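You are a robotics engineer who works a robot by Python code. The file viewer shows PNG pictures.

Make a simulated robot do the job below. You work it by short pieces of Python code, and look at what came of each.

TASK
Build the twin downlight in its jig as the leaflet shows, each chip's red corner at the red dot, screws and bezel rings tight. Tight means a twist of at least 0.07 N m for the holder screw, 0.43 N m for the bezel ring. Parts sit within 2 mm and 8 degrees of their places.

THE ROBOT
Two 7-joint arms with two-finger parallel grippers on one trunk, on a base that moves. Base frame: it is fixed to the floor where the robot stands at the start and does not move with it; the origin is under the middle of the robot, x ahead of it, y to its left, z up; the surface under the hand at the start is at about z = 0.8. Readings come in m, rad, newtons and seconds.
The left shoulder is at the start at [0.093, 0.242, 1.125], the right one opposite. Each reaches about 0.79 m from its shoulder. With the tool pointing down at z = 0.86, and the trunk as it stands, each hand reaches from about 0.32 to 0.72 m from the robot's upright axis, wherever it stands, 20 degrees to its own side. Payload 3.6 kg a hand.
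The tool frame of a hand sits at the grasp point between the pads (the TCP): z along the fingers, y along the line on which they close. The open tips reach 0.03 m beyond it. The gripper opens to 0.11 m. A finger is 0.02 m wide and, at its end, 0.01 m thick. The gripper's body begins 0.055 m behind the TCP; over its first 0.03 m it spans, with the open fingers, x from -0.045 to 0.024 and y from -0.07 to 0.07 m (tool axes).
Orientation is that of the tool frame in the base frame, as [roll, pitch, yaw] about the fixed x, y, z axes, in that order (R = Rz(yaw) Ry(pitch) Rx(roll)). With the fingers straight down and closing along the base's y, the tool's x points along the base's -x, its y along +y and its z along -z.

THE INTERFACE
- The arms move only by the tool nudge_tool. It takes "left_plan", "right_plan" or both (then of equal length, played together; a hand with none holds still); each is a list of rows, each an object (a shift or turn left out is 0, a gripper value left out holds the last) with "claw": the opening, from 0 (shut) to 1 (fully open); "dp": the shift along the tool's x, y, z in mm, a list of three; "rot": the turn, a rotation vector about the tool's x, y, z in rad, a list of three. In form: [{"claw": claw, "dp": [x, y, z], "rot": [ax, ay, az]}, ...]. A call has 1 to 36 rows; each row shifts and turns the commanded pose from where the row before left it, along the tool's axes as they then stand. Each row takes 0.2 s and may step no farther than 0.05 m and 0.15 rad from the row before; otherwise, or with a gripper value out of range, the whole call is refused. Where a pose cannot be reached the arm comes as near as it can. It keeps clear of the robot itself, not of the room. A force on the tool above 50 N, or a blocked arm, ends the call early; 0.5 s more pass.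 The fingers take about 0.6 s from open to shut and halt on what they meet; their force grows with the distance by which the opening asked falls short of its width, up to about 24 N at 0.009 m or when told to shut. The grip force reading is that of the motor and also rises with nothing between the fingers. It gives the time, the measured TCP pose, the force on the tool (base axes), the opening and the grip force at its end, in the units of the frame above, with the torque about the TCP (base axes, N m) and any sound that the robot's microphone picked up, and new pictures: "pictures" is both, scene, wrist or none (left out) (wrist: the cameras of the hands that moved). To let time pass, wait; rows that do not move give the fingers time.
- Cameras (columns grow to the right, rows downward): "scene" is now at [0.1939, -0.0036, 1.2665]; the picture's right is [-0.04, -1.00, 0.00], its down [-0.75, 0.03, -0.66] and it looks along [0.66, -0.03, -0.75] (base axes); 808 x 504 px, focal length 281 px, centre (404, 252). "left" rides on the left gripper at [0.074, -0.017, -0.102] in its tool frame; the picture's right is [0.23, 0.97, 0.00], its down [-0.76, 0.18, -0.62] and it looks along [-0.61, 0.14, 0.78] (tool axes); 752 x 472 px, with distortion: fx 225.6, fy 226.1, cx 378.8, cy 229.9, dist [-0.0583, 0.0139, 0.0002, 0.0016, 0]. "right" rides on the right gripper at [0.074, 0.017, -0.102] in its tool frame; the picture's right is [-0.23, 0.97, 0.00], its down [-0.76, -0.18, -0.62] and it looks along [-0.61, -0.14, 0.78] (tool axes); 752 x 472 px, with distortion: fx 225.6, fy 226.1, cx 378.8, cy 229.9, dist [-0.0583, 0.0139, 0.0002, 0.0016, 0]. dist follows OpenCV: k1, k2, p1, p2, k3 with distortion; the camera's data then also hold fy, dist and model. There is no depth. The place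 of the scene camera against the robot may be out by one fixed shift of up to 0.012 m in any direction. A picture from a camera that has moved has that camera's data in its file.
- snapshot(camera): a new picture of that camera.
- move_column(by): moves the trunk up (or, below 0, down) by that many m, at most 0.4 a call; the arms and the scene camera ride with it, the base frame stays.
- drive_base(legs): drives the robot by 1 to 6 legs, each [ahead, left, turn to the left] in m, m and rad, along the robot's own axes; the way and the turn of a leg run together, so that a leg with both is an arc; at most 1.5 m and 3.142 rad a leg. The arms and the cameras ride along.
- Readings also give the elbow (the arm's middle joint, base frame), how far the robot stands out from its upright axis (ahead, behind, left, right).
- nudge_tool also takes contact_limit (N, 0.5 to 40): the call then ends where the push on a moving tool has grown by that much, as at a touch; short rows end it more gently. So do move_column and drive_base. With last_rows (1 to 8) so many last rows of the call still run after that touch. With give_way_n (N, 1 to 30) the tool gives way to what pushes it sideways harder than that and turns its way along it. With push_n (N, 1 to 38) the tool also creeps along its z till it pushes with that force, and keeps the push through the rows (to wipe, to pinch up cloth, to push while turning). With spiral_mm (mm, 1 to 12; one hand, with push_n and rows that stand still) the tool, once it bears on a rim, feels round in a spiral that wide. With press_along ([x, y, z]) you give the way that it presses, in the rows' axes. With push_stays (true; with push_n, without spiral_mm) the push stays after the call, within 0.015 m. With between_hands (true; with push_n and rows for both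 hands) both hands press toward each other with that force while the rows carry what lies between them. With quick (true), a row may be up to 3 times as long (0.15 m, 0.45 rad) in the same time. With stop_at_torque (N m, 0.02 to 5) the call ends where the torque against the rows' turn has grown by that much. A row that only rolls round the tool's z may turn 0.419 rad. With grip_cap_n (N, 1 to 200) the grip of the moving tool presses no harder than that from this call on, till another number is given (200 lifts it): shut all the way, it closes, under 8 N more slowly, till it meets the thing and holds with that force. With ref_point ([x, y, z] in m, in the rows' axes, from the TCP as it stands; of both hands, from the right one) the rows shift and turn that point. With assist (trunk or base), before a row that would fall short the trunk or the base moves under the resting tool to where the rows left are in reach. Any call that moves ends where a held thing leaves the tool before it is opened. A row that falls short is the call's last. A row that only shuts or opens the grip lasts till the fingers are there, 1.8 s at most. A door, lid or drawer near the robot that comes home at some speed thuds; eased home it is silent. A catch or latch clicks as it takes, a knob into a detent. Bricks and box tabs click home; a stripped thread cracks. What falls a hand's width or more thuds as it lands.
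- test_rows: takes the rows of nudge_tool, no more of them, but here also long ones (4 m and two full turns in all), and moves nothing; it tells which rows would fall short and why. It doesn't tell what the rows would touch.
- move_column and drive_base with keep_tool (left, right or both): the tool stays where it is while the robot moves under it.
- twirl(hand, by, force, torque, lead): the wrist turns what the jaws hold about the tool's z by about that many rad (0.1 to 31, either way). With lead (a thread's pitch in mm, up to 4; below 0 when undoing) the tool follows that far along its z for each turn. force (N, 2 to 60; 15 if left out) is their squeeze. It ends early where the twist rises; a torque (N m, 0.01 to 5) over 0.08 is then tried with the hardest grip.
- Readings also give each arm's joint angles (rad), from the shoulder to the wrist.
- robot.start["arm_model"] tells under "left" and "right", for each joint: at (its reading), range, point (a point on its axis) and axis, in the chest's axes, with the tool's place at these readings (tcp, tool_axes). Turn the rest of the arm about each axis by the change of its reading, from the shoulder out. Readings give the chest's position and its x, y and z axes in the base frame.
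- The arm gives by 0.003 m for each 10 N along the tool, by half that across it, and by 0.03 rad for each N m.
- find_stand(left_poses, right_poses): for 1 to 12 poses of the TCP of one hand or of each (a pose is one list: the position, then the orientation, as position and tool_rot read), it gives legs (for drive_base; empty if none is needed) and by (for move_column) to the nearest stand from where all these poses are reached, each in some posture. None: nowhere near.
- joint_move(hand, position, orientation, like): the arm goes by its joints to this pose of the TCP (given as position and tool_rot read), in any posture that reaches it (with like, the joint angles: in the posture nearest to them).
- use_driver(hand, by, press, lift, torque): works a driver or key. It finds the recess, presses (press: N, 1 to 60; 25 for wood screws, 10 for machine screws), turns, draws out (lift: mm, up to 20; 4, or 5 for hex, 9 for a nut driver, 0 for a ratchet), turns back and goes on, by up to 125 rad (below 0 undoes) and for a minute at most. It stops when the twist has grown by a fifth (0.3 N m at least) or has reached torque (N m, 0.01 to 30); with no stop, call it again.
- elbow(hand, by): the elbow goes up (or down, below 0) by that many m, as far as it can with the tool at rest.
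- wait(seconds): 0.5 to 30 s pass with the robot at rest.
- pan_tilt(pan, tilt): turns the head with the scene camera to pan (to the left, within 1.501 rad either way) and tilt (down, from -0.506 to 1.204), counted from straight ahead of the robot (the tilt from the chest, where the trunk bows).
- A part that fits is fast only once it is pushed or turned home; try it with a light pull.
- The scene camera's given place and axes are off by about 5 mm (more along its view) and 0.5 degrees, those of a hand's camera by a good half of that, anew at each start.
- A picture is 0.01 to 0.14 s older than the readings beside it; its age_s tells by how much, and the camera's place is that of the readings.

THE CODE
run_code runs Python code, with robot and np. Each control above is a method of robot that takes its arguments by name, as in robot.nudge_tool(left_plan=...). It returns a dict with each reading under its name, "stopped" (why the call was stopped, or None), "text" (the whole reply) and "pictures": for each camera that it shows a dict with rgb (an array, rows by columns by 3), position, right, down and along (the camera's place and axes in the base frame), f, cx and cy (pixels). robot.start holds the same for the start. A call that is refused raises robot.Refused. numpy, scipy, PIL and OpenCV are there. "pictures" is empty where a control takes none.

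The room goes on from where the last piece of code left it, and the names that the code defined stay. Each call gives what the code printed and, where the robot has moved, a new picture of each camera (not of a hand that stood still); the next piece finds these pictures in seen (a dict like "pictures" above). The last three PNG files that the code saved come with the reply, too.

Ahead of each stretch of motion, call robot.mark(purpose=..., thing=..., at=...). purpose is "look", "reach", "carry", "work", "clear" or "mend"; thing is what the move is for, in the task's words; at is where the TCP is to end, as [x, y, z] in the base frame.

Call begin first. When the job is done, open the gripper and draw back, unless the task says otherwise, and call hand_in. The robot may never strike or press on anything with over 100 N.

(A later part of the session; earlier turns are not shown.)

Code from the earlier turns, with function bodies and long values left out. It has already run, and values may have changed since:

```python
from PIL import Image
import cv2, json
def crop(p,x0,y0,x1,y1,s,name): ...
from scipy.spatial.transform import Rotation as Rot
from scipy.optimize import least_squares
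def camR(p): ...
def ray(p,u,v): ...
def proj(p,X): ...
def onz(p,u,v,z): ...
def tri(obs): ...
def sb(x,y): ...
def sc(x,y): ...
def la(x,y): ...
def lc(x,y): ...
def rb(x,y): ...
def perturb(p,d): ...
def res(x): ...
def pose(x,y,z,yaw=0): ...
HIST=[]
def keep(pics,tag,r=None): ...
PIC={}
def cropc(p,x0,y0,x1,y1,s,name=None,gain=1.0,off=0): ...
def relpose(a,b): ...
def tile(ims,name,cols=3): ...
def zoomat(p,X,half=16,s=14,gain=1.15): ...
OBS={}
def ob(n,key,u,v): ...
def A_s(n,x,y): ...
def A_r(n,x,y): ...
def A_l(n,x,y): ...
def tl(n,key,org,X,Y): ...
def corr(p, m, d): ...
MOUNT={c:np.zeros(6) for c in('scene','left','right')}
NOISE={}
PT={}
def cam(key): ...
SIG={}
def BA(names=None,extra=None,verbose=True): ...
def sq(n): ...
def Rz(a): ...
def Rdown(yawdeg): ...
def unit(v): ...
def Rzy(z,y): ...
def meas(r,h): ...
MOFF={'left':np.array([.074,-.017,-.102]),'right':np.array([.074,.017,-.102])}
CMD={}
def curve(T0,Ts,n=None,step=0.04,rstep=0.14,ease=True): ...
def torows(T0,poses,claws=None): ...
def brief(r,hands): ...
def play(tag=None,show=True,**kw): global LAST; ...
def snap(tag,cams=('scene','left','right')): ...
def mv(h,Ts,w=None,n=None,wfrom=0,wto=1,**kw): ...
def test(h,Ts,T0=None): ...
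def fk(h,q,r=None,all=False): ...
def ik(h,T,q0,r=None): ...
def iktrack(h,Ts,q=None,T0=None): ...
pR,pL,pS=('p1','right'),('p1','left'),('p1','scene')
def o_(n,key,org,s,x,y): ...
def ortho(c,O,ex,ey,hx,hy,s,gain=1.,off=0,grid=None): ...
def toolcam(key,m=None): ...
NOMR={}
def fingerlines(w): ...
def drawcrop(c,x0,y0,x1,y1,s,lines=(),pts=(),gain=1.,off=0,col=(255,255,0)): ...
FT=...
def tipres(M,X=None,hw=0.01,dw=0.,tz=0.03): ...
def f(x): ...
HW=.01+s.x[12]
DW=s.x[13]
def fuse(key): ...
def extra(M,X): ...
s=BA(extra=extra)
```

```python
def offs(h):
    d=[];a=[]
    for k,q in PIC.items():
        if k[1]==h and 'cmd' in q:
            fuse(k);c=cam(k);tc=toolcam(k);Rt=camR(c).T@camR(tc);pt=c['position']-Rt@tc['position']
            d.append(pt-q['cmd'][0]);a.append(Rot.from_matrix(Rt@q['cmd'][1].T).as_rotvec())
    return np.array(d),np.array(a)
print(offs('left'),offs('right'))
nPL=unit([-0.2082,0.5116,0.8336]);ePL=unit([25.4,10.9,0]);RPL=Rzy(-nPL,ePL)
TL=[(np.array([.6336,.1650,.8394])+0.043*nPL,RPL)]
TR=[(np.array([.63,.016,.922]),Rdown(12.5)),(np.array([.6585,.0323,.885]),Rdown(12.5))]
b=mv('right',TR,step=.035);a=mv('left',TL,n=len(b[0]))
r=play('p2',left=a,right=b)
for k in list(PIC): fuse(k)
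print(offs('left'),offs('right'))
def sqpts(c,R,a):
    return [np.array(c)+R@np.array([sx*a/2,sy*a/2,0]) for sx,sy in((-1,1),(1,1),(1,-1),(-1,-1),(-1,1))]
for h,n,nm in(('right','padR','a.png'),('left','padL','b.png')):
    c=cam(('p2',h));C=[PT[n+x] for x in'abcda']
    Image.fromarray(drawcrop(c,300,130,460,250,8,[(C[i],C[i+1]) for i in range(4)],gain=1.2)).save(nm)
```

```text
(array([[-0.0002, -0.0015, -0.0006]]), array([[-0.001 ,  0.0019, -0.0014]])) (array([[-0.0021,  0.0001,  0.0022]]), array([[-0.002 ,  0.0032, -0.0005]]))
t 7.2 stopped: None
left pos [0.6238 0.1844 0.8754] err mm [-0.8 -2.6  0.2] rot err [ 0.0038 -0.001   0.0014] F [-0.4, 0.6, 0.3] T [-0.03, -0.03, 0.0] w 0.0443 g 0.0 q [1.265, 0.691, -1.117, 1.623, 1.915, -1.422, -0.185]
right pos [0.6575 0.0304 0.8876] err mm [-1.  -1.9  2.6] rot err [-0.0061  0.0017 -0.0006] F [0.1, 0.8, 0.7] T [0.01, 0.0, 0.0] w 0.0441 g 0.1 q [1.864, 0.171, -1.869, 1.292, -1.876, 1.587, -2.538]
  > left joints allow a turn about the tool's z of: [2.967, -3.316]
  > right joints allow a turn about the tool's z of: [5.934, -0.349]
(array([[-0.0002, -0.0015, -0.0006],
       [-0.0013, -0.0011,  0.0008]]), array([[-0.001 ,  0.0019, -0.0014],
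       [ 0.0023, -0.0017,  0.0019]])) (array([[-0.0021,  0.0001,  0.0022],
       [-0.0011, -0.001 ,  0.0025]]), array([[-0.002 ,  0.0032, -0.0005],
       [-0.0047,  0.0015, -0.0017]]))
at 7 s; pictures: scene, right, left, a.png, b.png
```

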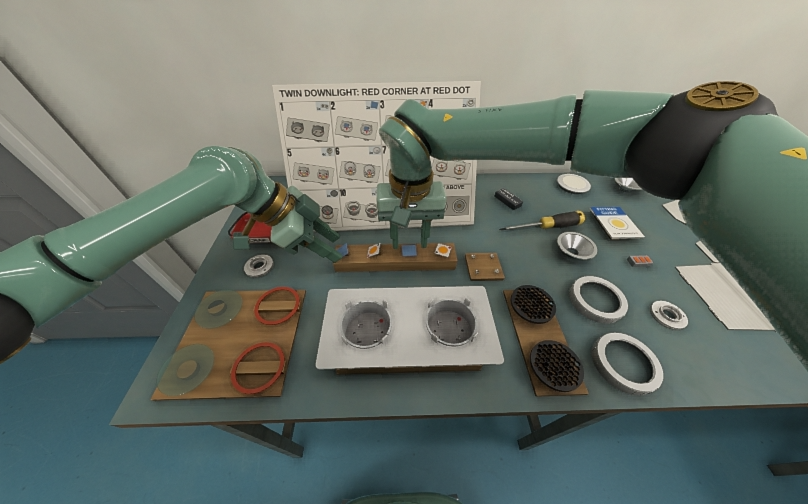

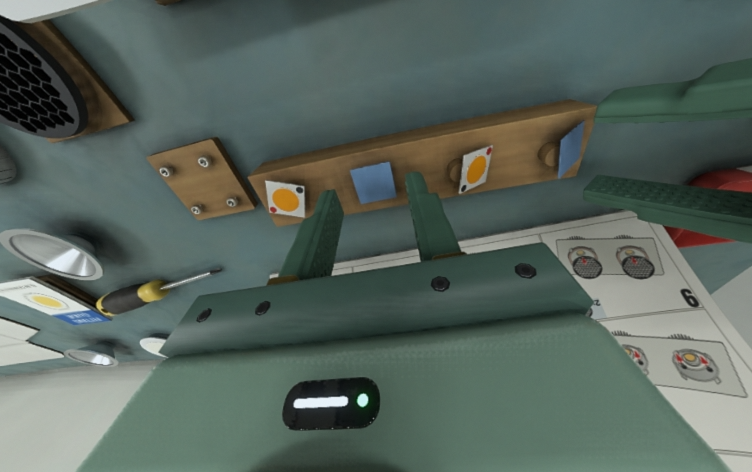

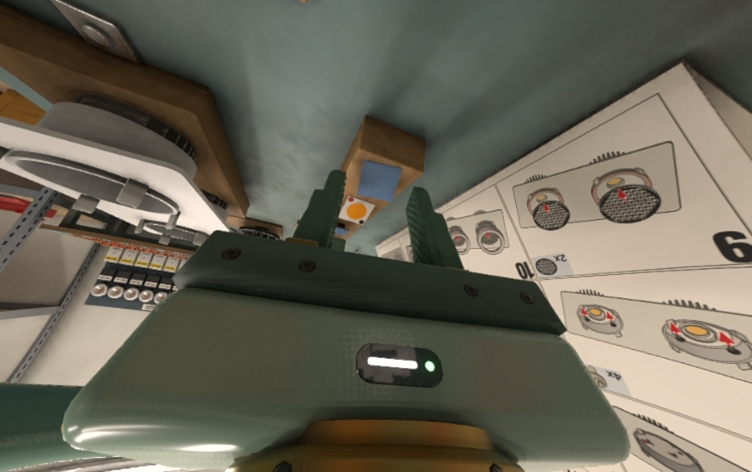

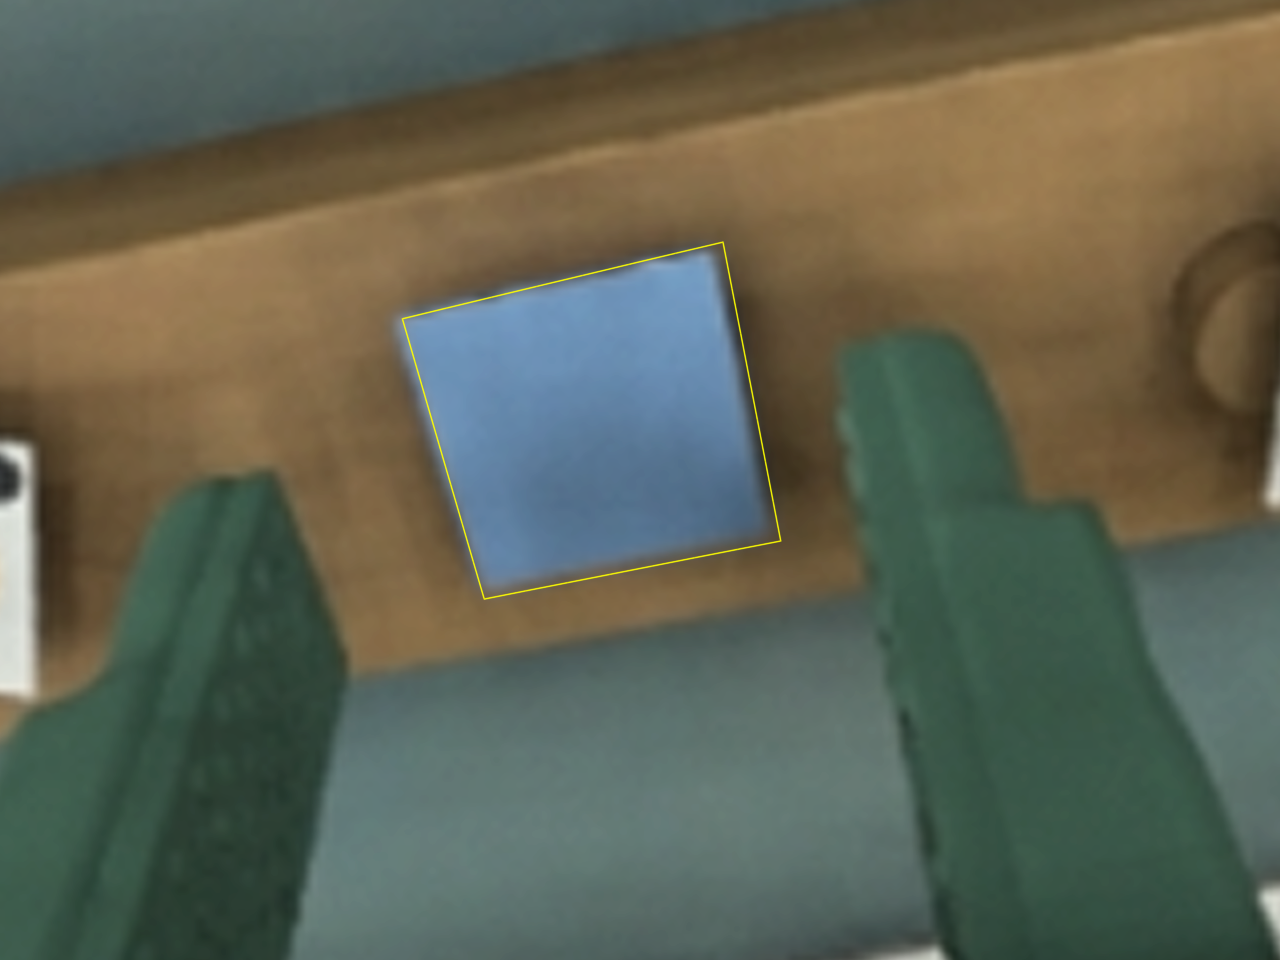

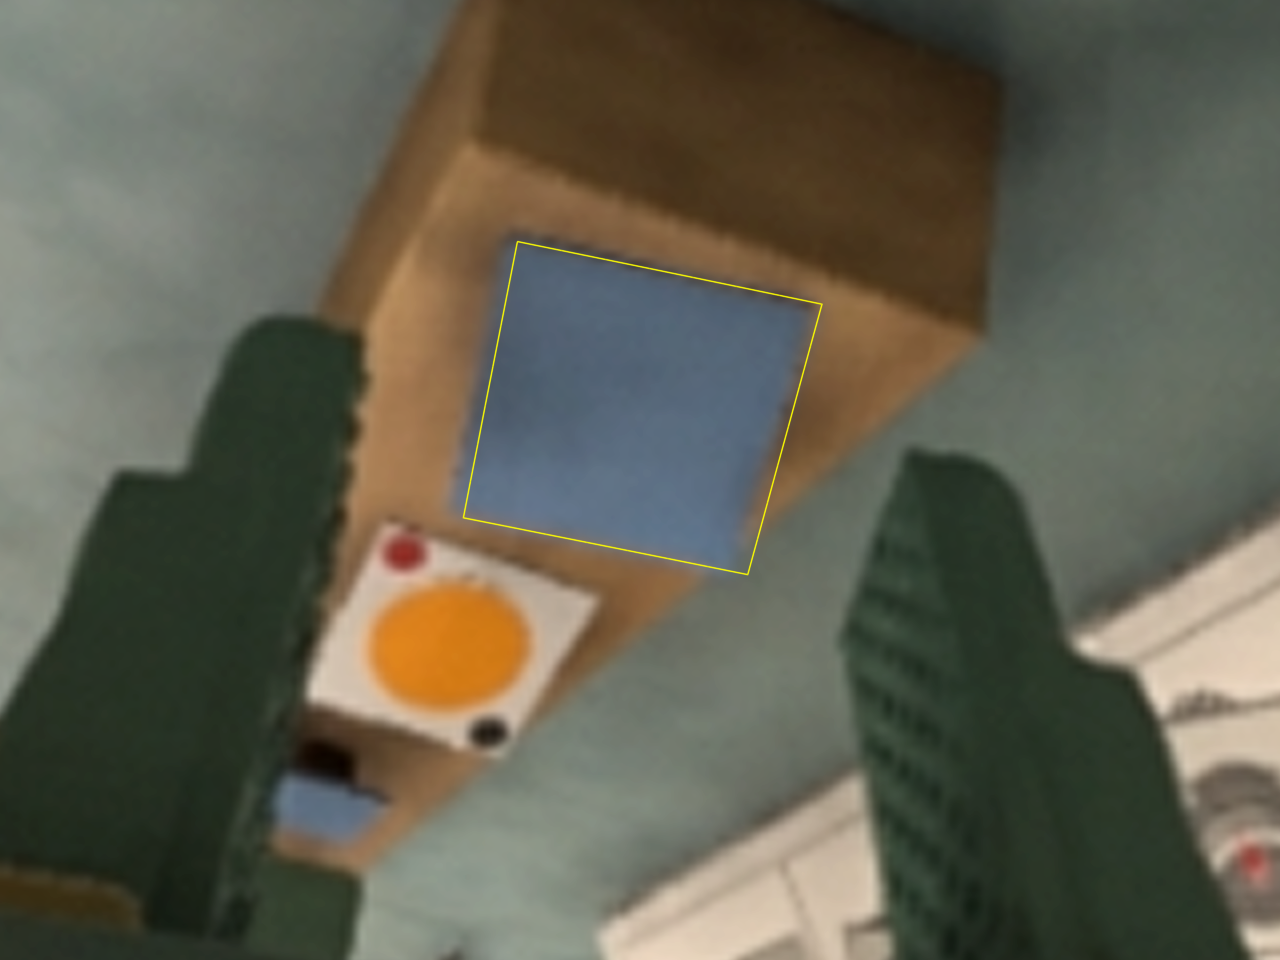

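```python
c=cam(('p2','right'))
cropc(c,435,95,625,215,7.5,'a.png',1.3)
cropc(c,140,125,330,235,7.5,'b.png',1.3)
cropc(cam(('p2','left')),0,90,250,270,5.5,'c.png',1.3)
```

```text
at 7 s; pictures: a.png, b.png, c.png
```

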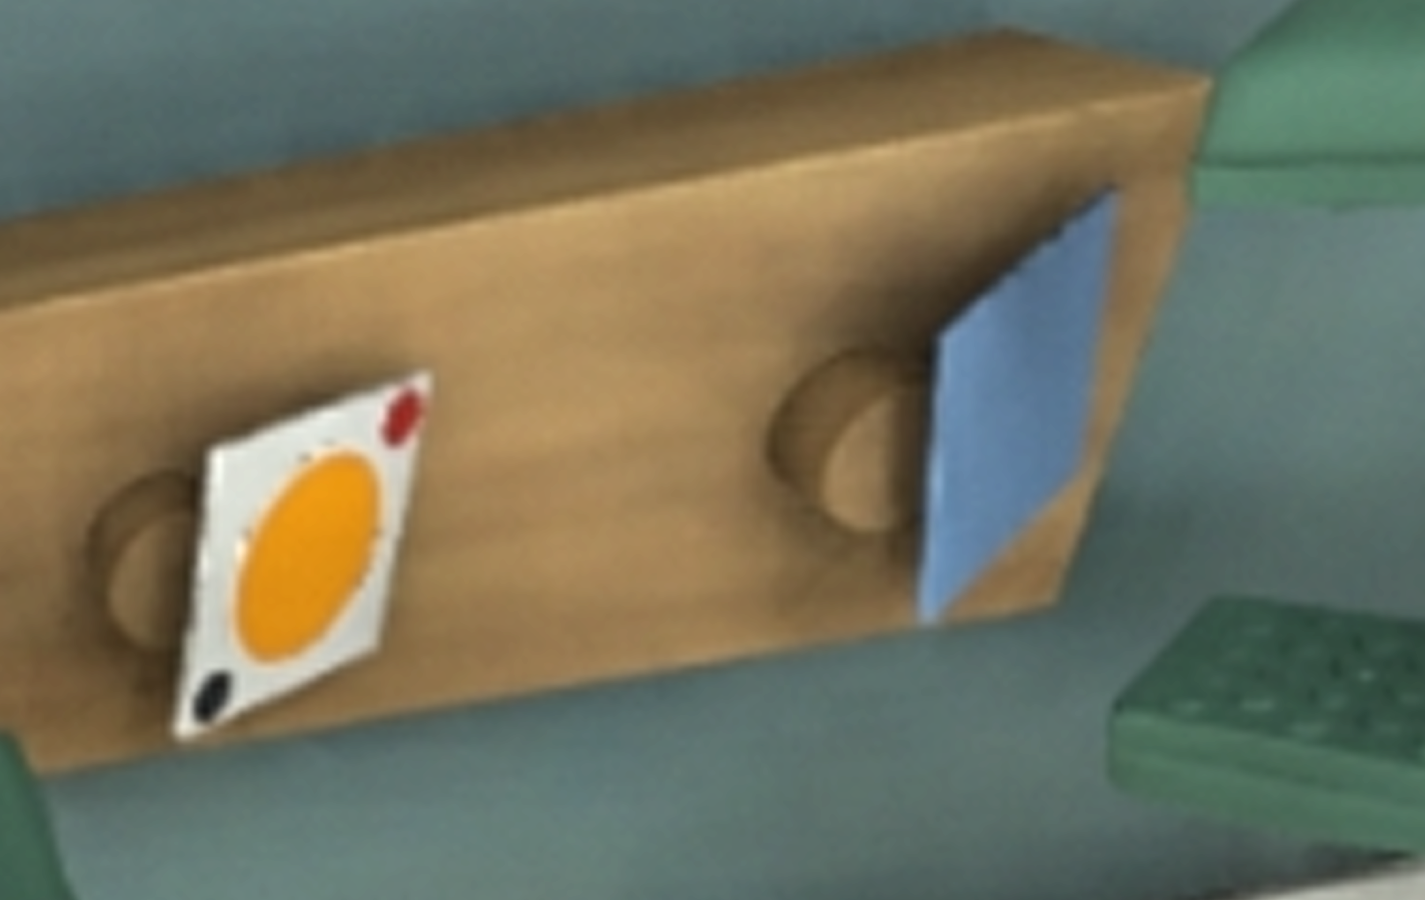

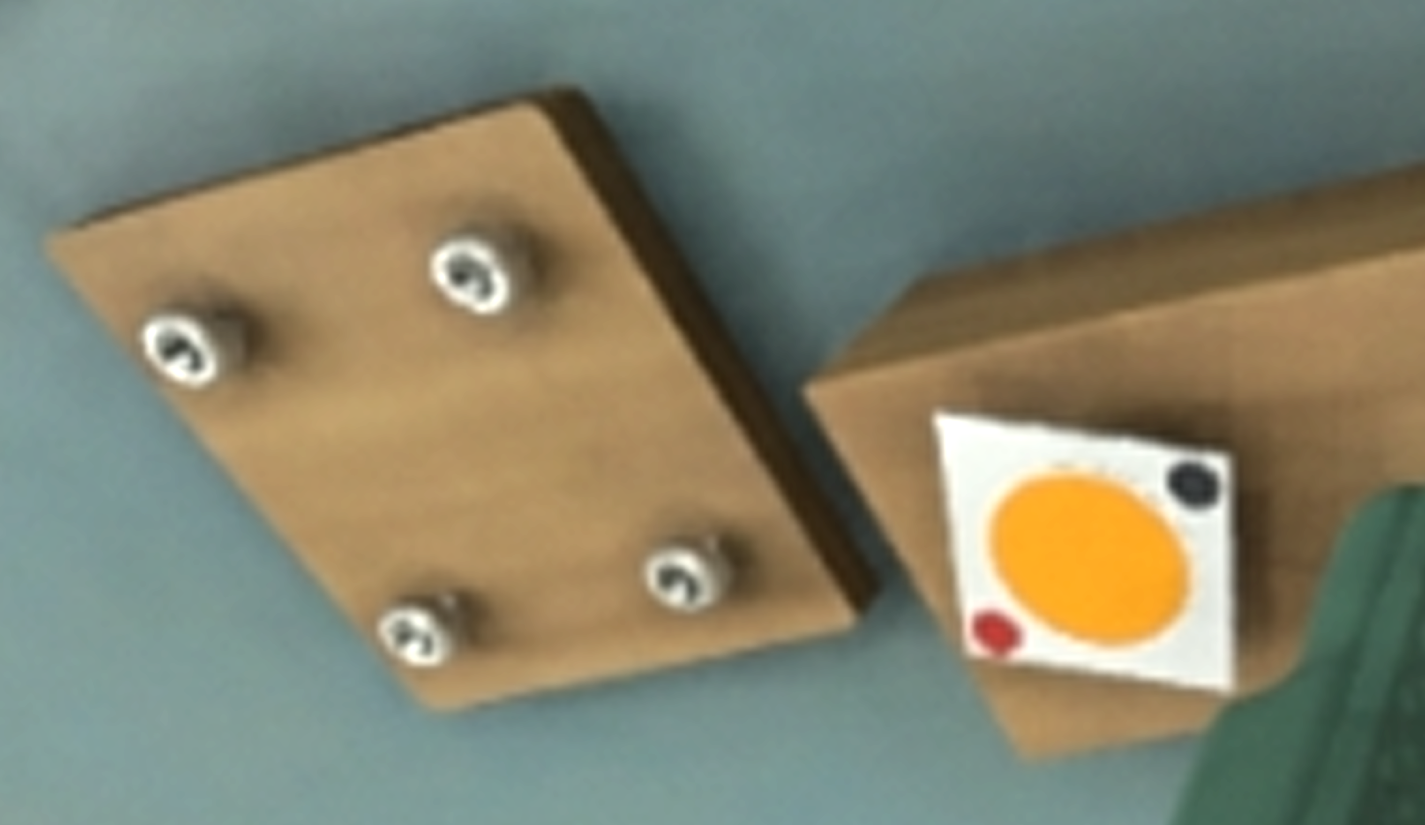

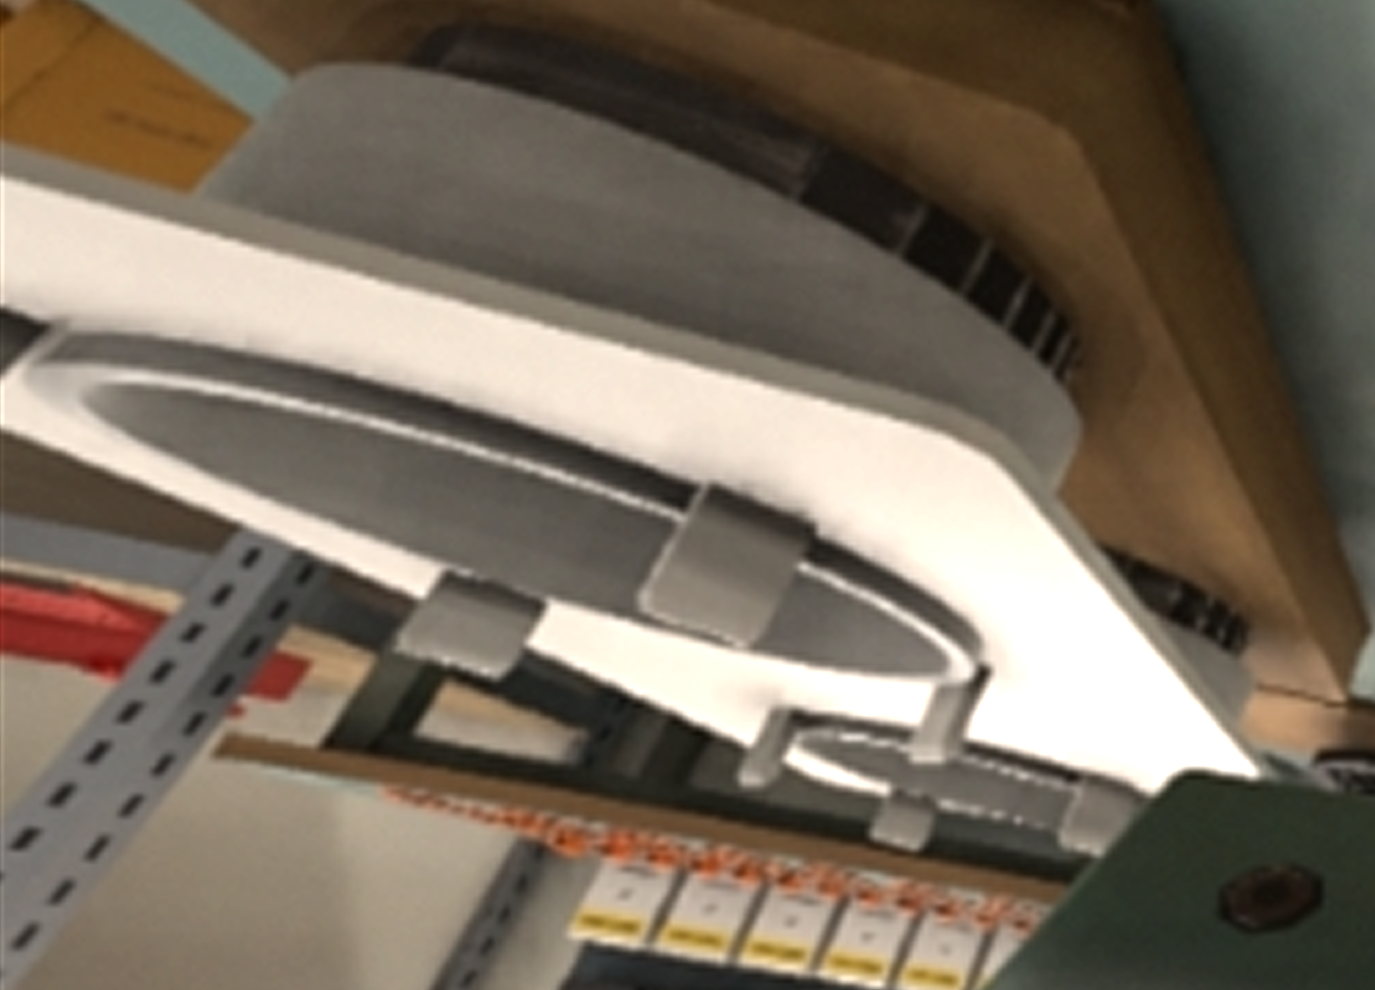

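```python
qR,qL=('p2','right'),('p2','left')
for n,x,y in[('padLa',1119,184),('padLb',1084,471),('padLc',928,624),('padLd',944,337),('chipLa',434,369),('chipLb',378,649),('chipLc',182,744),('chipLd',217,451),('chipL',308,556),('blkNL',1213,80),('blkFL',1057,603),('blkNLb',1008,26),('cLred',402,417),('cLblk',213,697)]: o_(n,qR,(435,95),7.5,x,y)
for n,x,y in[('chipRa',1232,457),('chipRb',1234,692),('chipRc',967,655),('chipRd',935,413),('chipR',1089,560),('blkNR',803,391),('blkFR',1026,762),('scr3',470,276),('scr4',180,351),('scr1',681,579),('scr2',414,636),('cRred',996,633),('cRblk',1193,485)]: o_(n,qR,(140,125),7.5,x,y)
for n,x,y in[('padRd',393,320),('padRa',714,248),('padRb',771,533),('padRc',479,594)]: o_(n,qR,(300,130),8,x,y)
for n,x,y in[('padLa',502,238),('padLb',812,305),('padLc',738,574),('padLd',447,511),('chipLa',388,520),('chipLb',600,597),('chipLc',503,760),('chipL',449,645),('cLred',404,552),('cLblk',489,733),('blkNL',473,141),('blkFL',985,334)]: o_(n,qL,(300,130),8,x,y)
o_('cLred',pL,(200,60),4,629,425);o_('cLblk',pL,(200,60),4,662,504);A_l('cLred',1088,944);A_l('cLblk',1012,1002)
A_l('cRred',528,873);A_l('cRblk',614,850);A_r('cRred',426,1078);A_r('cRblk',501,1031)
# drop the coarse corner picks of the scene camera
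for n in list(OBS):
    if n[-1] in 'abcd' and n[:3] in('pad','chi'): OBS[n]=[o for o in OBS[n] if o[0][1]!='scene'];SIG[n]=0.5
def toolpose(key):
    c=cam(key);tc=toolcam(key);Rt=camR(c).T@camR(tc);return c['position']-Rt@tc['position'],Rt
def extra(M,X):
    r=list(tipres(M,hw=HW,dw=DW))
    zs=[X[n][2] for n in('hLL','hLR','hRL','hRR','reddotL','reddotR')];r+=list((np.array(zs)-np.mean(zs))/0.0002)
    zs=[X[n][2] for n in('blkNL','blkFL','blkNR','blkFR')];r+=list((np.array(zs)-np.mean(zs))/0.0002)
    for n in('padR','chipR','padL','chipL'):
        if n+'a' not in X: continue
        C=np.array([X[n+c] for c in'abcd']);r+=list((C[0]+C[2]-C[1]-C[3])/0.0001)
        r+=[(np.linalg.norm(C[0]-C[2])-np.linalg.norm(C[1]-C[3]))/1e-4,(np.linalg.norm(C[0]-C[1])-np.linalg.norm(C[1]-C[2]))/1e-4]
        r+=list((C.mean(0)-X[n])/(0.0002 if n[0]=='p' else 0.0004))
        if n[-1]=='R': r+=list((C[:,2]-C[:,2].mean())/0.0001)
    return np.array(r)
s=BA(extra=extra)
print({k:np.round(v*1e3,1) for k,v in NOISE.items()})
for n in PT: print(n,PT[n],np.round(max(np.abs(proj(cam(k),PT[n])[0]-[u,v]).max() for k,u,v in OBS[n]),1))
for n in('padL','chipL','padR','chipR'): sq(n)
for h,n in(('right','padR'),('left','padL')):
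    p,R=toolpose(('p2',h));print(h,np.round([R.T@(PT[n+c]-p)*1e3 for c in'abcd'],2),'centre',R.T@(PT[n]-p)*1e3)
p,R=toolpose(qL);print((proj(cam(qR),[p+R@[sx*HW,.0443/2+DW,.03] for sx in(1,-1)])-[435,95])*7.5)
print(offs('left'),offs('right'))
```

```text
rms 0.5961347775624564 {'scene': array([ 0.0013,  0.0084, -0.0041,  0.002 ,  0.0041, -0.007 ]), 'left': array([ 0.0006,  0.0038, -0.0043,  0.0024,  0.    ,  0.0022]), 'right': array([ 0.004 ,  0.0004,  0.0023, -0.001 ,  0.0051,  0.0001])}
{('A', 'left'): array([ 0.1, -0.2, -0.2,  0.1,  0.2, -0.9]), ('A', 'right'): array([-0. ,  0.3,  0.3,  0.7, -0.3,  0.6]), ('A', 'scene'): array([-0.2,  0.2, -0.1,  0.2,  0.1,  0.3]), ('start', 'left'): array([ 0.5,  0.5, -0.4,  0.4, -0.1,  0.5]), ('start', 'right'): array([-0.3, -0.4,  0.3, -0.2, -0. , -0.2]), ('start', 'scene'): array([ 0.1, -0.2,  0.1, -0.4, -0.1, -0.2]), ('p1', 'left'): array([-0.6, -0.4,  0.4, -0.3,  0.5, -0.2]), ('p1', 'right'): array([-0. , -0.4, -0.4, -0.9,  0.4, -0.4]), ('p2', 'left'): array([ 0.4,  0.4,  0.2, -0. , -0.1,  0.3]), ('p2', 'right'): array([-0. ,  0.3, -0.1,  0.2,  0.1,  0.3])}
reddotL [0.4958 0.0535 0.8434] 0.4
reddotR [ 0.5206 -0.0723  0.8433] 0.2
plate FL [0.5211 0.1464 0.8735] 0.2
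plate NL [0.3966 0.1217 0.8728] 0.7
plate NR [ 0.447  -0.1328  0.8713] 0.2
plate FR [ 0.5726 -0.1085  0.8724] 0.8
chipL [0.6478 0.1036 0.8395] 0.2
chipR [ 0.6696 -0.0349  0.8422] 0.2
padL [0.6331 0.1649 0.8397] 0.4
padR [0.6577 0.0321 0.8414] 0.6
holderL [0.5913 0.3351 0.811 ] 0.4
scr1 [ 0.6877 -0.1005  0.8148] 0.6
scr2 [ 0.6953 -0.1396  0.8149] 0.3
scr3 [ 0.6489 -0.1085  0.8146] 0.4
scr4 [ 0.6564 -0.1471  0.815 ] 0.2
drvtip [ 0.7887 -0.1616  0.8076] 0.5
glassN [0.3779 0.335  0.8182] 0.1
glassF [0.4845 0.3559 0.8184] 0.1
hLL [0.4677 0.0909 0.8434] 0.4
hLR [0.476  0.0478 0.8434] 0.4
hRL [ 0.4924 -0.0349  0.8434] 0.2
hRR [ 0.5008 -0.0781  0.8433] 0.2
padLa [0.6157 0.1702 0.8321] 0.4
padLb [0.6412 0.1812 0.8319] 0.6
padLc [0.6505 0.1599 0.8473] 0.7
padLd [0.6248 0.149  0.8474] 0.5
chipLa [0.6326 0.1142 0.832 ] 0.5
chipLb [0.6609 0.117  0.832 ] 0.5
chipLc [0.6634 0.093  0.8471] 0.7
chipLd [0.635  0.0901 0.8471] 0.7
padRa [0.641  0.0428 0.8414] 0.9
padRb [0.6686 0.0488 0.8414] 0.2
padRc [0.6746 0.0213 0.8414] 0.5
padRd [0.647  0.0153 0.8414] 0.3
chipRa [ 0.6585 -0.0181  0.8421] 0.5
chipRb [ 0.6863 -0.0236  0.8421] 0.4
chipRc [ 0.6809 -0.0513  0.8421] 0.5
chipRd [ 0.6531 -0.0459  0.8421] 0.8
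blkNL [0.6082 0.1772 0.83  ] 1.4
blkFL [0.6561 0.1873 0.8304] 0.3
blkNR [ 0.6562 -0.0658  0.8302] 0.4
blkFR [ 0.7046 -0.056   0.8302] 0.4
blkNLb [0.6081 0.1772 0.8025] 0.4
cLred [0.6365 0.1117 0.834 ] 0.3
cLblk [0.6594 0.0957 0.8452] 0.1
cRred [ 0.679  -0.0481  0.8411] 0.3
cRblk [ 0.6612 -0.0225  0.8425] 0.3
padL [0.6331 0.1651 0.8397] e1 [25.5953 10.9263 -0.1918] 0.02783054581511222 e2 [ -9.195   21.2574 -15.3317] 0.027775670290407523 n [-0.2114  0.5099  0.8338] 33.50625714725865
chipL [0.648  0.1036 0.8396] e1 [28.3526  2.8635 -0.0266] 0.028496872626646325 e2 [ -2.4581  24.0533 -15.0639] 0.028487273358538887 n [-0.0523  0.5262  0.8487] 31.92406355065927
padR [0.6578 0.032  0.8414] e1 [27.5594  5.9724  0.0105] 0.028199155309832632 e2 [-5.9828 27.5522 -0.0122] 0.028194312648980077 n [-0.0005  0.0003  1.    ] 0.032594848973751124
chipR [ 0.6697 -0.0347  0.8421] e1 [27.7826 -5.4782  0.016 ] 0.028317577257740437 e2 [ 5.4616 27.7656 -0.0093] 0.028297714068469905 n [-0.0005  0.0004  1.    ] 0.037373003312996776
right [[ 13.44  14.63  45.98]
 [-14.76  14.54  45.9 ]
 [-14.68 -13.66  46.  ]
 [ 13.52 -13.56  46.08]] centre [-0.5497  0.5348 46.0224]
left [[ 14.74 -13.45  43.29]
 [ 14.8   14.36  43.29]
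 [-12.99  14.43  43.26]
 [-13.02 -13.42  43.27]] centre [ 0.7461  0.4321 43.4   ]
[[1212.204   593.8146]
 [1102.9642  710.6171]]
(array([[-0.0006, -0.0018, -0.0005],
       [-0.0009, -0.0008,  0.001 ]]), array([[-0.0013,  0.0022, -0.0015],
       [ 0.0023, -0.0019,  0.0022]])) (array([[-0.0022, -0.0002,  0.0019],
       [-0.0011, -0.0007,  0.0024]]), array([[-0.0026,  0.0036, -0.001 ],
       [-0.0044,  0.0016, -0.0015]]))
at 7 s; pictures: none, as the robot has not moved
```

```python
def rel(h,dp=(0,0,0),rot=(0,0,0)):
    p,R=CMD[h];return (p+R@np.array(dp,float)*1e-3,R@Rot.from_rotvec(rot).as_matrix())
r=play('p3',left=mv('left',[rel('left',(0.7,0.45,15.5))],n=3),right=mv('right',[rel('right',(-0.55,0.5,18.2),(0,0,0.003))],n=3))
for k in list(PIC): fuse(k)
def edgepts(c,P3,T3,rng=2.5,mode='color',minc=15,sign=0):
    """find edges across the projected curve. returns uv, normal, offset, contrast"""
    uv=proj(c,P3);t=proj(c,P3+T3*1e-4)-uv;t/=np.linalg.norm(t,axis=1)[:,None];n=np.c_[t[:,1],-t[:,0]]
    s=np.arange(-rng-1.5,rng+1.51,0.125);img=c['rgb'].astype(np.float32)
    prof=0
    for a in(-.7,0,.7):
        g=(uv[:,None]+a*t[:,None]+s[None,:,None]*n[:,None]).astype(np.float32)
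        prof=prof+cv2.remap(img,g[...,0],g[...,1],cv2.INTER_CUBIC,borderMode=cv2.BORDER_REPLICATE)/3
    from scipy.ndimage import gaussian_filter1d
    d=gaussian_filter1d(prof,3.5,axis=1,order=1)*8
    if isinstance(mode,str): m=np.linalg.norm(d,axis=2)/np.sqrt(3)
    else:
        m=d@np.array(mode,float);m=np.abs(m) if sign==0 else sign*m
    m[:,np.abs(s)>rng]=0;i=m.argmax(1);ar=np.arange(len(i));i=np.clip(i,1,len(s)-2)
    a,b,cc=m[ar,i-1],m[ar,i],m[ar,i+1];off=s[i]+0.125*np.clip(0.5*(a-cc)/(a-2*b+cc-1e-9),-1,1)
    H,W=img.shape[:2];ok=(b>minc)&(np.abs(off)<rng-0.15)&(uv[:,0]>4)&(uv[:,0]<W-5)&(uv[:,1]>4)&(uv[:,1]<H-5)
    return uv+off[:,None]*n,n,ok,b
def sqmodel(a,m=9,trim=.85):
    P_=[];T_=[];sd=[]
    for k,(o,t) in enumerate((((1,0),(0,1)),((0,1),(-1,0)),((-1,0),(0,-1)),((0,-1),(1,0)))):
        for f in np.linspace(-trim,trim,m): P_.append([(o[0]+f*t[0])*a/2,(o[1]+f*t[1])*a/2,0]);T_.append([t[0],t[1],0]);sd.append(k)
    return np.array(P_),np.array(T_,float),np.array(sd)
def fitshape(c,P_,T_,x0,free,R0=np.eye(3),mode='color',sign=0,rng=(3,2,1.5),minc=6,prior=None,verbose=True):
    """x = (tx,ty,tz,rx,ry,rz,scale) ; rotation applied in model axes after R0"""
    x=np.array(list(x0)+[0]*(7-len(x0)),float)
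    def W(x):
        R=R0@Rot.from_rotvec(x[3:6]).as_matrix();return x[:3]+(P_*(1+x[6]))@R.T,T_@R.T
    for g in rng:
        e,n,ok,b=edgepts(c,*W(x),rng=g,mode=mode,minc=minc,sign=sign)
        def f(y):
            z=x.copy();z[free]=y;r=((proj(c,W(z)[0])-e)*n).sum(1)[ok]/0.2
            return r if prior is None else np.r_[r,prior(z)]
        s=least_squares(f,x[free],x_scale=1e-3,loss='cauchy');x[free]=s.x
    if verbose: print('fit mm',np.round(x[:3]*1e3,2),'deg',np.round(np.degrees(x[3:6]),2),'scale',round(x[6],4),'n',ok.sum(),'/',len(ok),'med px',round(np.median(np.abs(s.fun))*.2,2))
    return x,W(x)[0],e[ok]
def showfit(c,box,s,Ps,es=(),gain=1.2,off=0):
    o=cropc(c,*box,s,gain=gain,off=off).copy()
    for P_ in Ps:
        for q in (proj(c,P_)-box[:2])*s: cv2.circle(o,(int(round(q[0])),int(round(q[1]))),2,(255,255,0),-1)
    for e in es:
        for q in (e-box[:2])*s: cv2.circle(o,(int(round(q[0])),int(round(q[1]))),1,(255,0,255),-1)
    return o
PS,TS,SD=sqmodel(.028);ims=[]
for t,z in(('p2',.045),('p3',.028)):
  for h in('right','left'):
    c=toolcam((t,h));print(t,h)
    x,Pw,e=fitshape(c,PS,TS,[0,0,z],[0,1,2,5],mode=(-.5,0,.5),rng=(4,2,1.5),minc=3)
    x,Pw,e=fitshape(c,PS,TS,x,[0,1,2,5],rng=(1.5,1.5))
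    ims.append(showfit(c,(315,145,435,235),6,[Pw],[e]))
tile(ims,'a.png',2)
```

```text
t 8.2 stopped: None
left pos [0.6271 0.1795 0.8618] err mm [-1.  -0.3 -0.1] rot err [ 0.0016 -0.001  -0.0002] F [0.7, -0.3, 0.5] T [0.04, 0.01, -0.02] w 0.0443 g 0.0 q [1.246, 0.663, -1.122, 1.599, 1.883, -1.4, -0.201]
right pos [0.6578 0.033  0.8689] err mm [-1.1  0.1  2.1] rot err [-0.0045 -0.001   0.0034] F [-0.6, 0.2, -1.0] T [0.01, -0.01, 0.01] w 0.0441 g 0.1 q [1.829, 0.162, -1.88, 1.279, -1.89, 1.553, -2.524]
  > left joints allow a turn about the tool's z of: [2.793, -3.316]
  > right joints allow a turn about the tool's z of: [5.934, -0.524]
p2 right
fit mm [ 0.03  0.71 44.89] deg [0.   0.   0.35] scale 0.0 n 36 / 36 med px 0.08
fit mm [-0.76  0.47 46.3 ] deg [0.   0.   0.23] scale 0.0 n 36 / 36 med px 0.06
p2 left
fit mm [ 1.34  0.44 42.72] deg [0.   0.   0.87] scale 0.0 n 36 / 36 med px 0.11
fit mm [ 0.32  0.54 44.01] deg [0.   0.   1.07] scale 0.0 n 33 / 36 med px 0.08
p3 right
fit mm [-0.21 -0.19 26.8 ] deg [0.   0.   0.36] scale 0.0 n 36 / 36 med px 0.07
fit mm [-0.86 -0.4  27.81] deg [0.   0.   0.34] scale 0.0 n 36 / 36 med px 0.07
p3 left
fit mm [ 0.29  0.77 28.18] deg [0.   0.   1.06] scale 0.0 n 36 / 36 med px 0.09
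fit mm [-0.59  0.75 28.69] deg [0.   0.   0.41] scale 0.0 n 28 / 36 med px 0.09
at 8 s; pictures: scene, right, left, a.png
```

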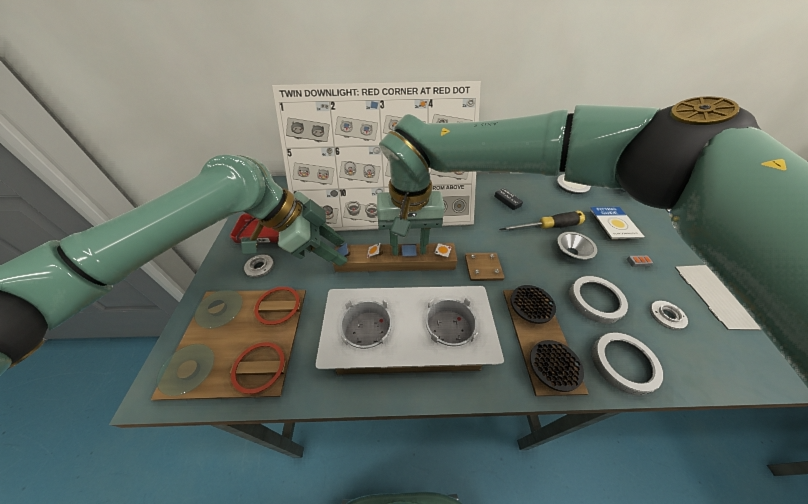

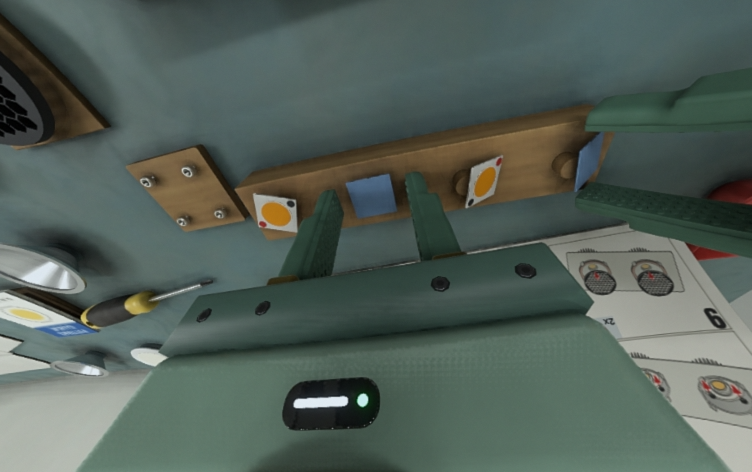

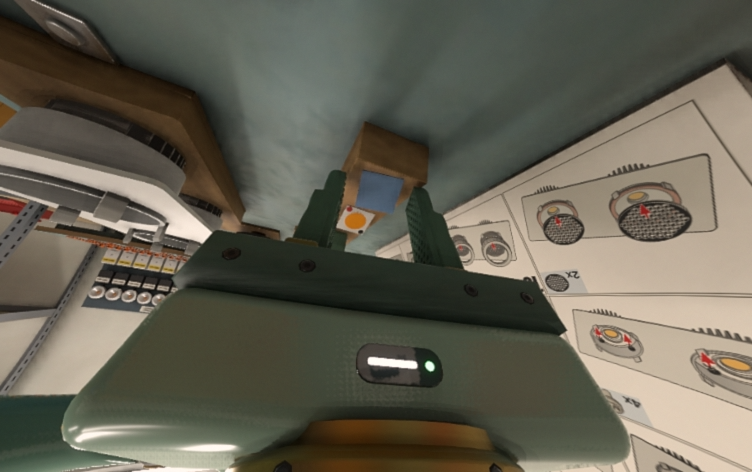

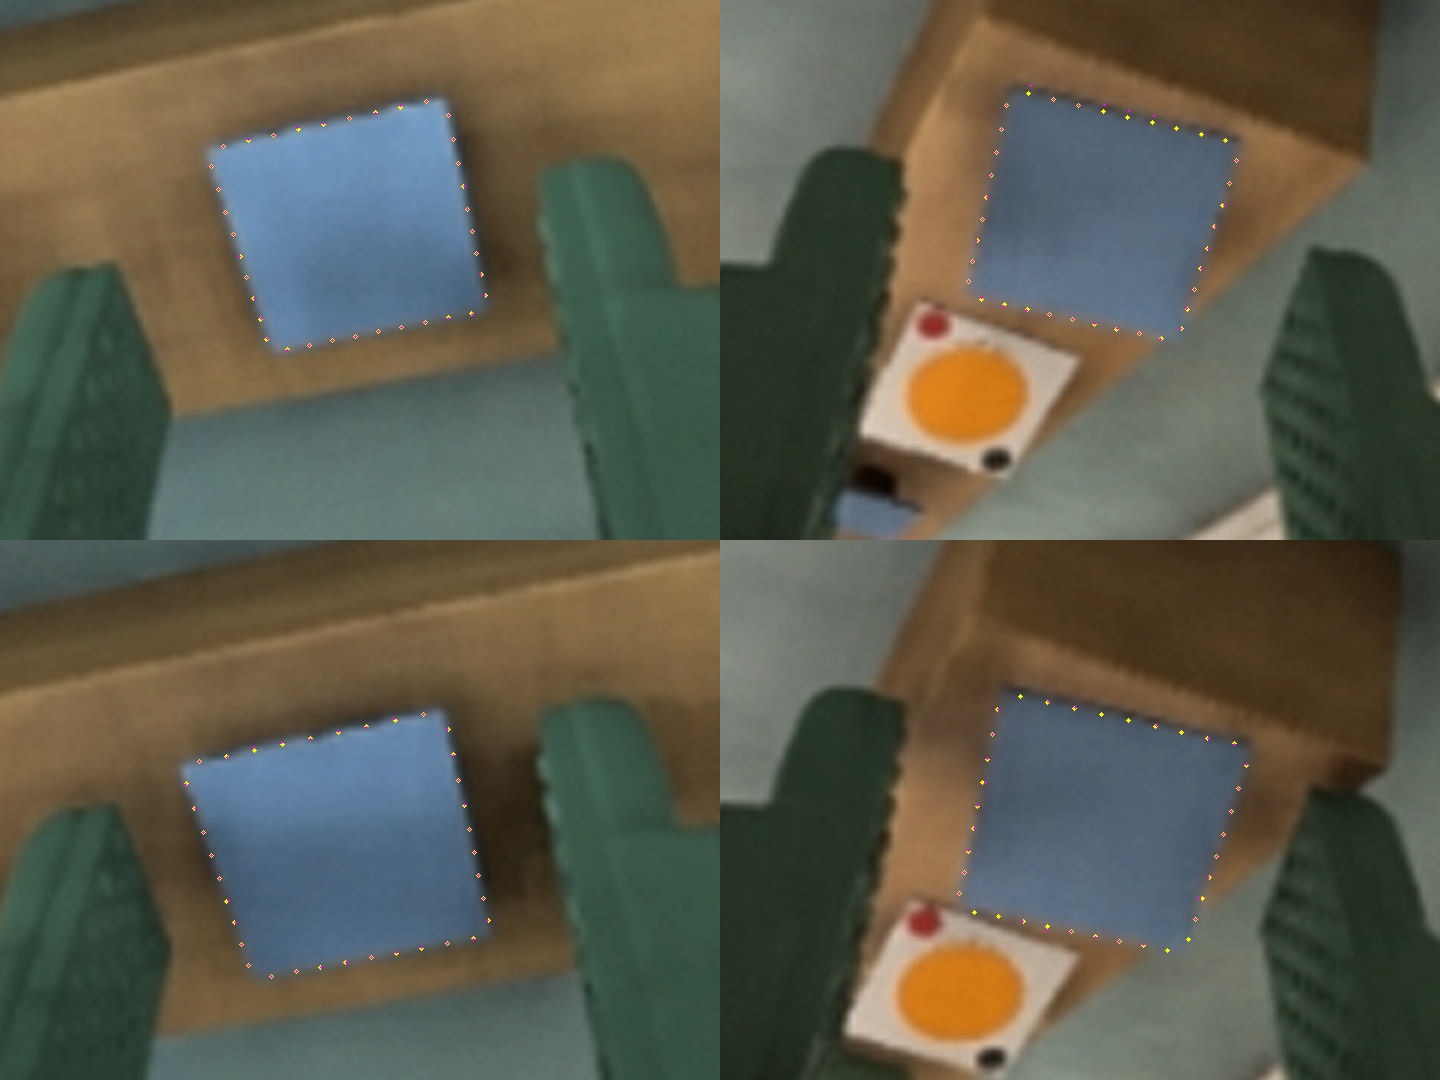

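```python
k=('p3','right');c=cam(k);p,R=toolpose(('p3','left'))
Ls=[[p+R@np.array(a),p+R@np.array(b)] for a,b in fingerlines(.0443+2*DW)]
C=[PT['padL'+x] for x in'abcda']
tile([cropc(c,545,90,645,230,7,gain=1.4),drawcrop(c,545,90,645,230,7,Ls+[(C[i],C[i+1]) for i in range(4)],gain=1.4)],'a.png',2)
print(np.round([R.T@(PT['padL'+c]-p)*1e3 for c in'abcd'],2))
```

```text
[[ 13.18 -13.63  27.68]
 [ 13.27  14.18  27.62]
 [-14.52  14.28  27.6 ]
 [-14.58 -13.57  27.68]]
at 8 s; pictures: a.png
```

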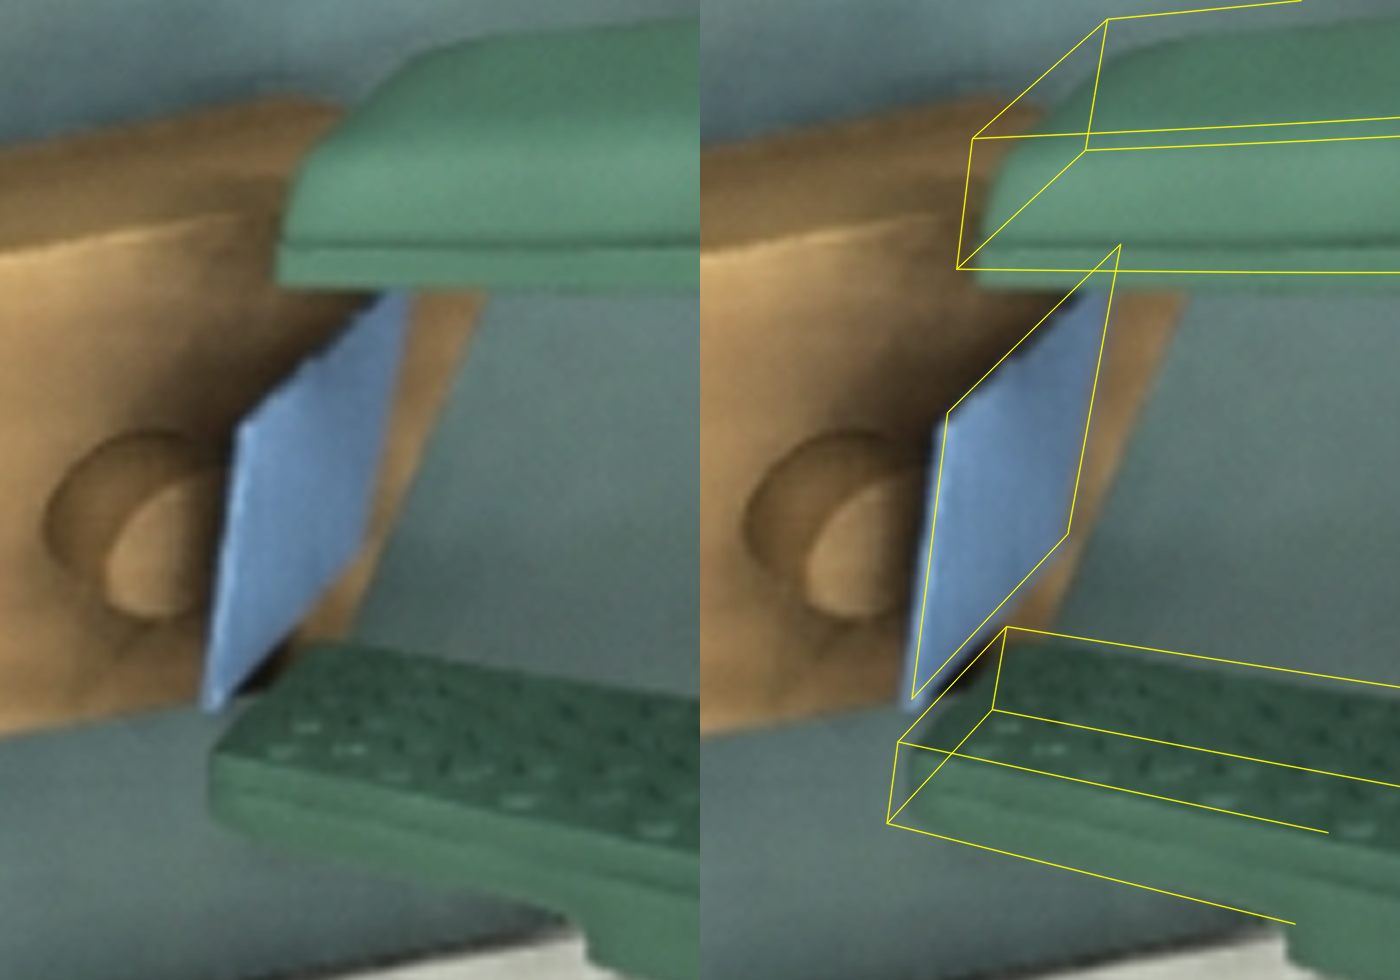

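```python
a=rel('left',(-0.5,0.6,1.0));b=rel('right',(-0.4,-0.3,0))
r=play('p4',left=([a,a],[None,0.0]),right=([b,b],[None,0.0]),grip_cap_n=6)
for k in list(PIC): fuse(k)
ims=[]
for h in('right','left'):
    c=toolcam(('p4',h))
    x,Pw,e=fitshape(c,PS,TS,[0,0,.028],[0,1,2,5],mode=(-.5,0,.5),rng=(3,2,1.5),minc=3)
    x,Pw,e=fitshape(c,PS,TS,x,[0,1,2,5],rng=(1.5,1.5))
    ims.append(showfit(c,(315,145,435,235),6,[Pw],[e]))
ims.append(cropc(cam(('p4','right')),535,105,655,215,6,gain=1.4))
tile(ims,'a.png',2)
```

```text
t 9.8 stopped: None
left pos [0.6288 0.1791 0.8612] err mm [-0.2 -0.  -0.2] rot err [0.0019 0.001  0.0027] F [-0.2, 0.2, 0.8] T [-0.01, -0.01, 0.02] w 0.0275 g 3.7 q [1.248, 0.658, -1.124, 1.588, 1.887, -1.401, -0.204]
right pos [0.6581 0.0313 0.8701] err mm [-1.3 -1.4  3.3] rot err [-0.0012  0.0028  0.0014] F [0.5, -0.2, 1.2] T [0.0, -0.03, -0.01] w 0.0275 g 3.7 q [1.829, 0.166, -1.876, 1.278, -1.887, 1.552, -2.527]
  > left joints allow a turn about the tool's z of: [2.793, -3.316]
  > right joints allow a turn about the tool's z of: [5.934, -0.524]
fit mm [ 4.27  2.33 20.12] deg [ 0.    0.   -1.59] scale 0.0 n 26 / 36 med px 0.17
fit mm [ 3.83  2.13 20.69] deg [ 0.    0.   -1.54] scale 0.0 n 23 / 36 med px 0.16
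fit mm [ 0.83 -0.19 26.47] deg [0.   0.   0.83] scale 0.0 n 29 / 36 med px 0.1
fit mm [-0.25  0.12 27.71] deg [0.   0.   0.09] scale 0.0 n 31 / 36 med px 0.19
at 10 s; pictures: scene, right, left, a.png
```

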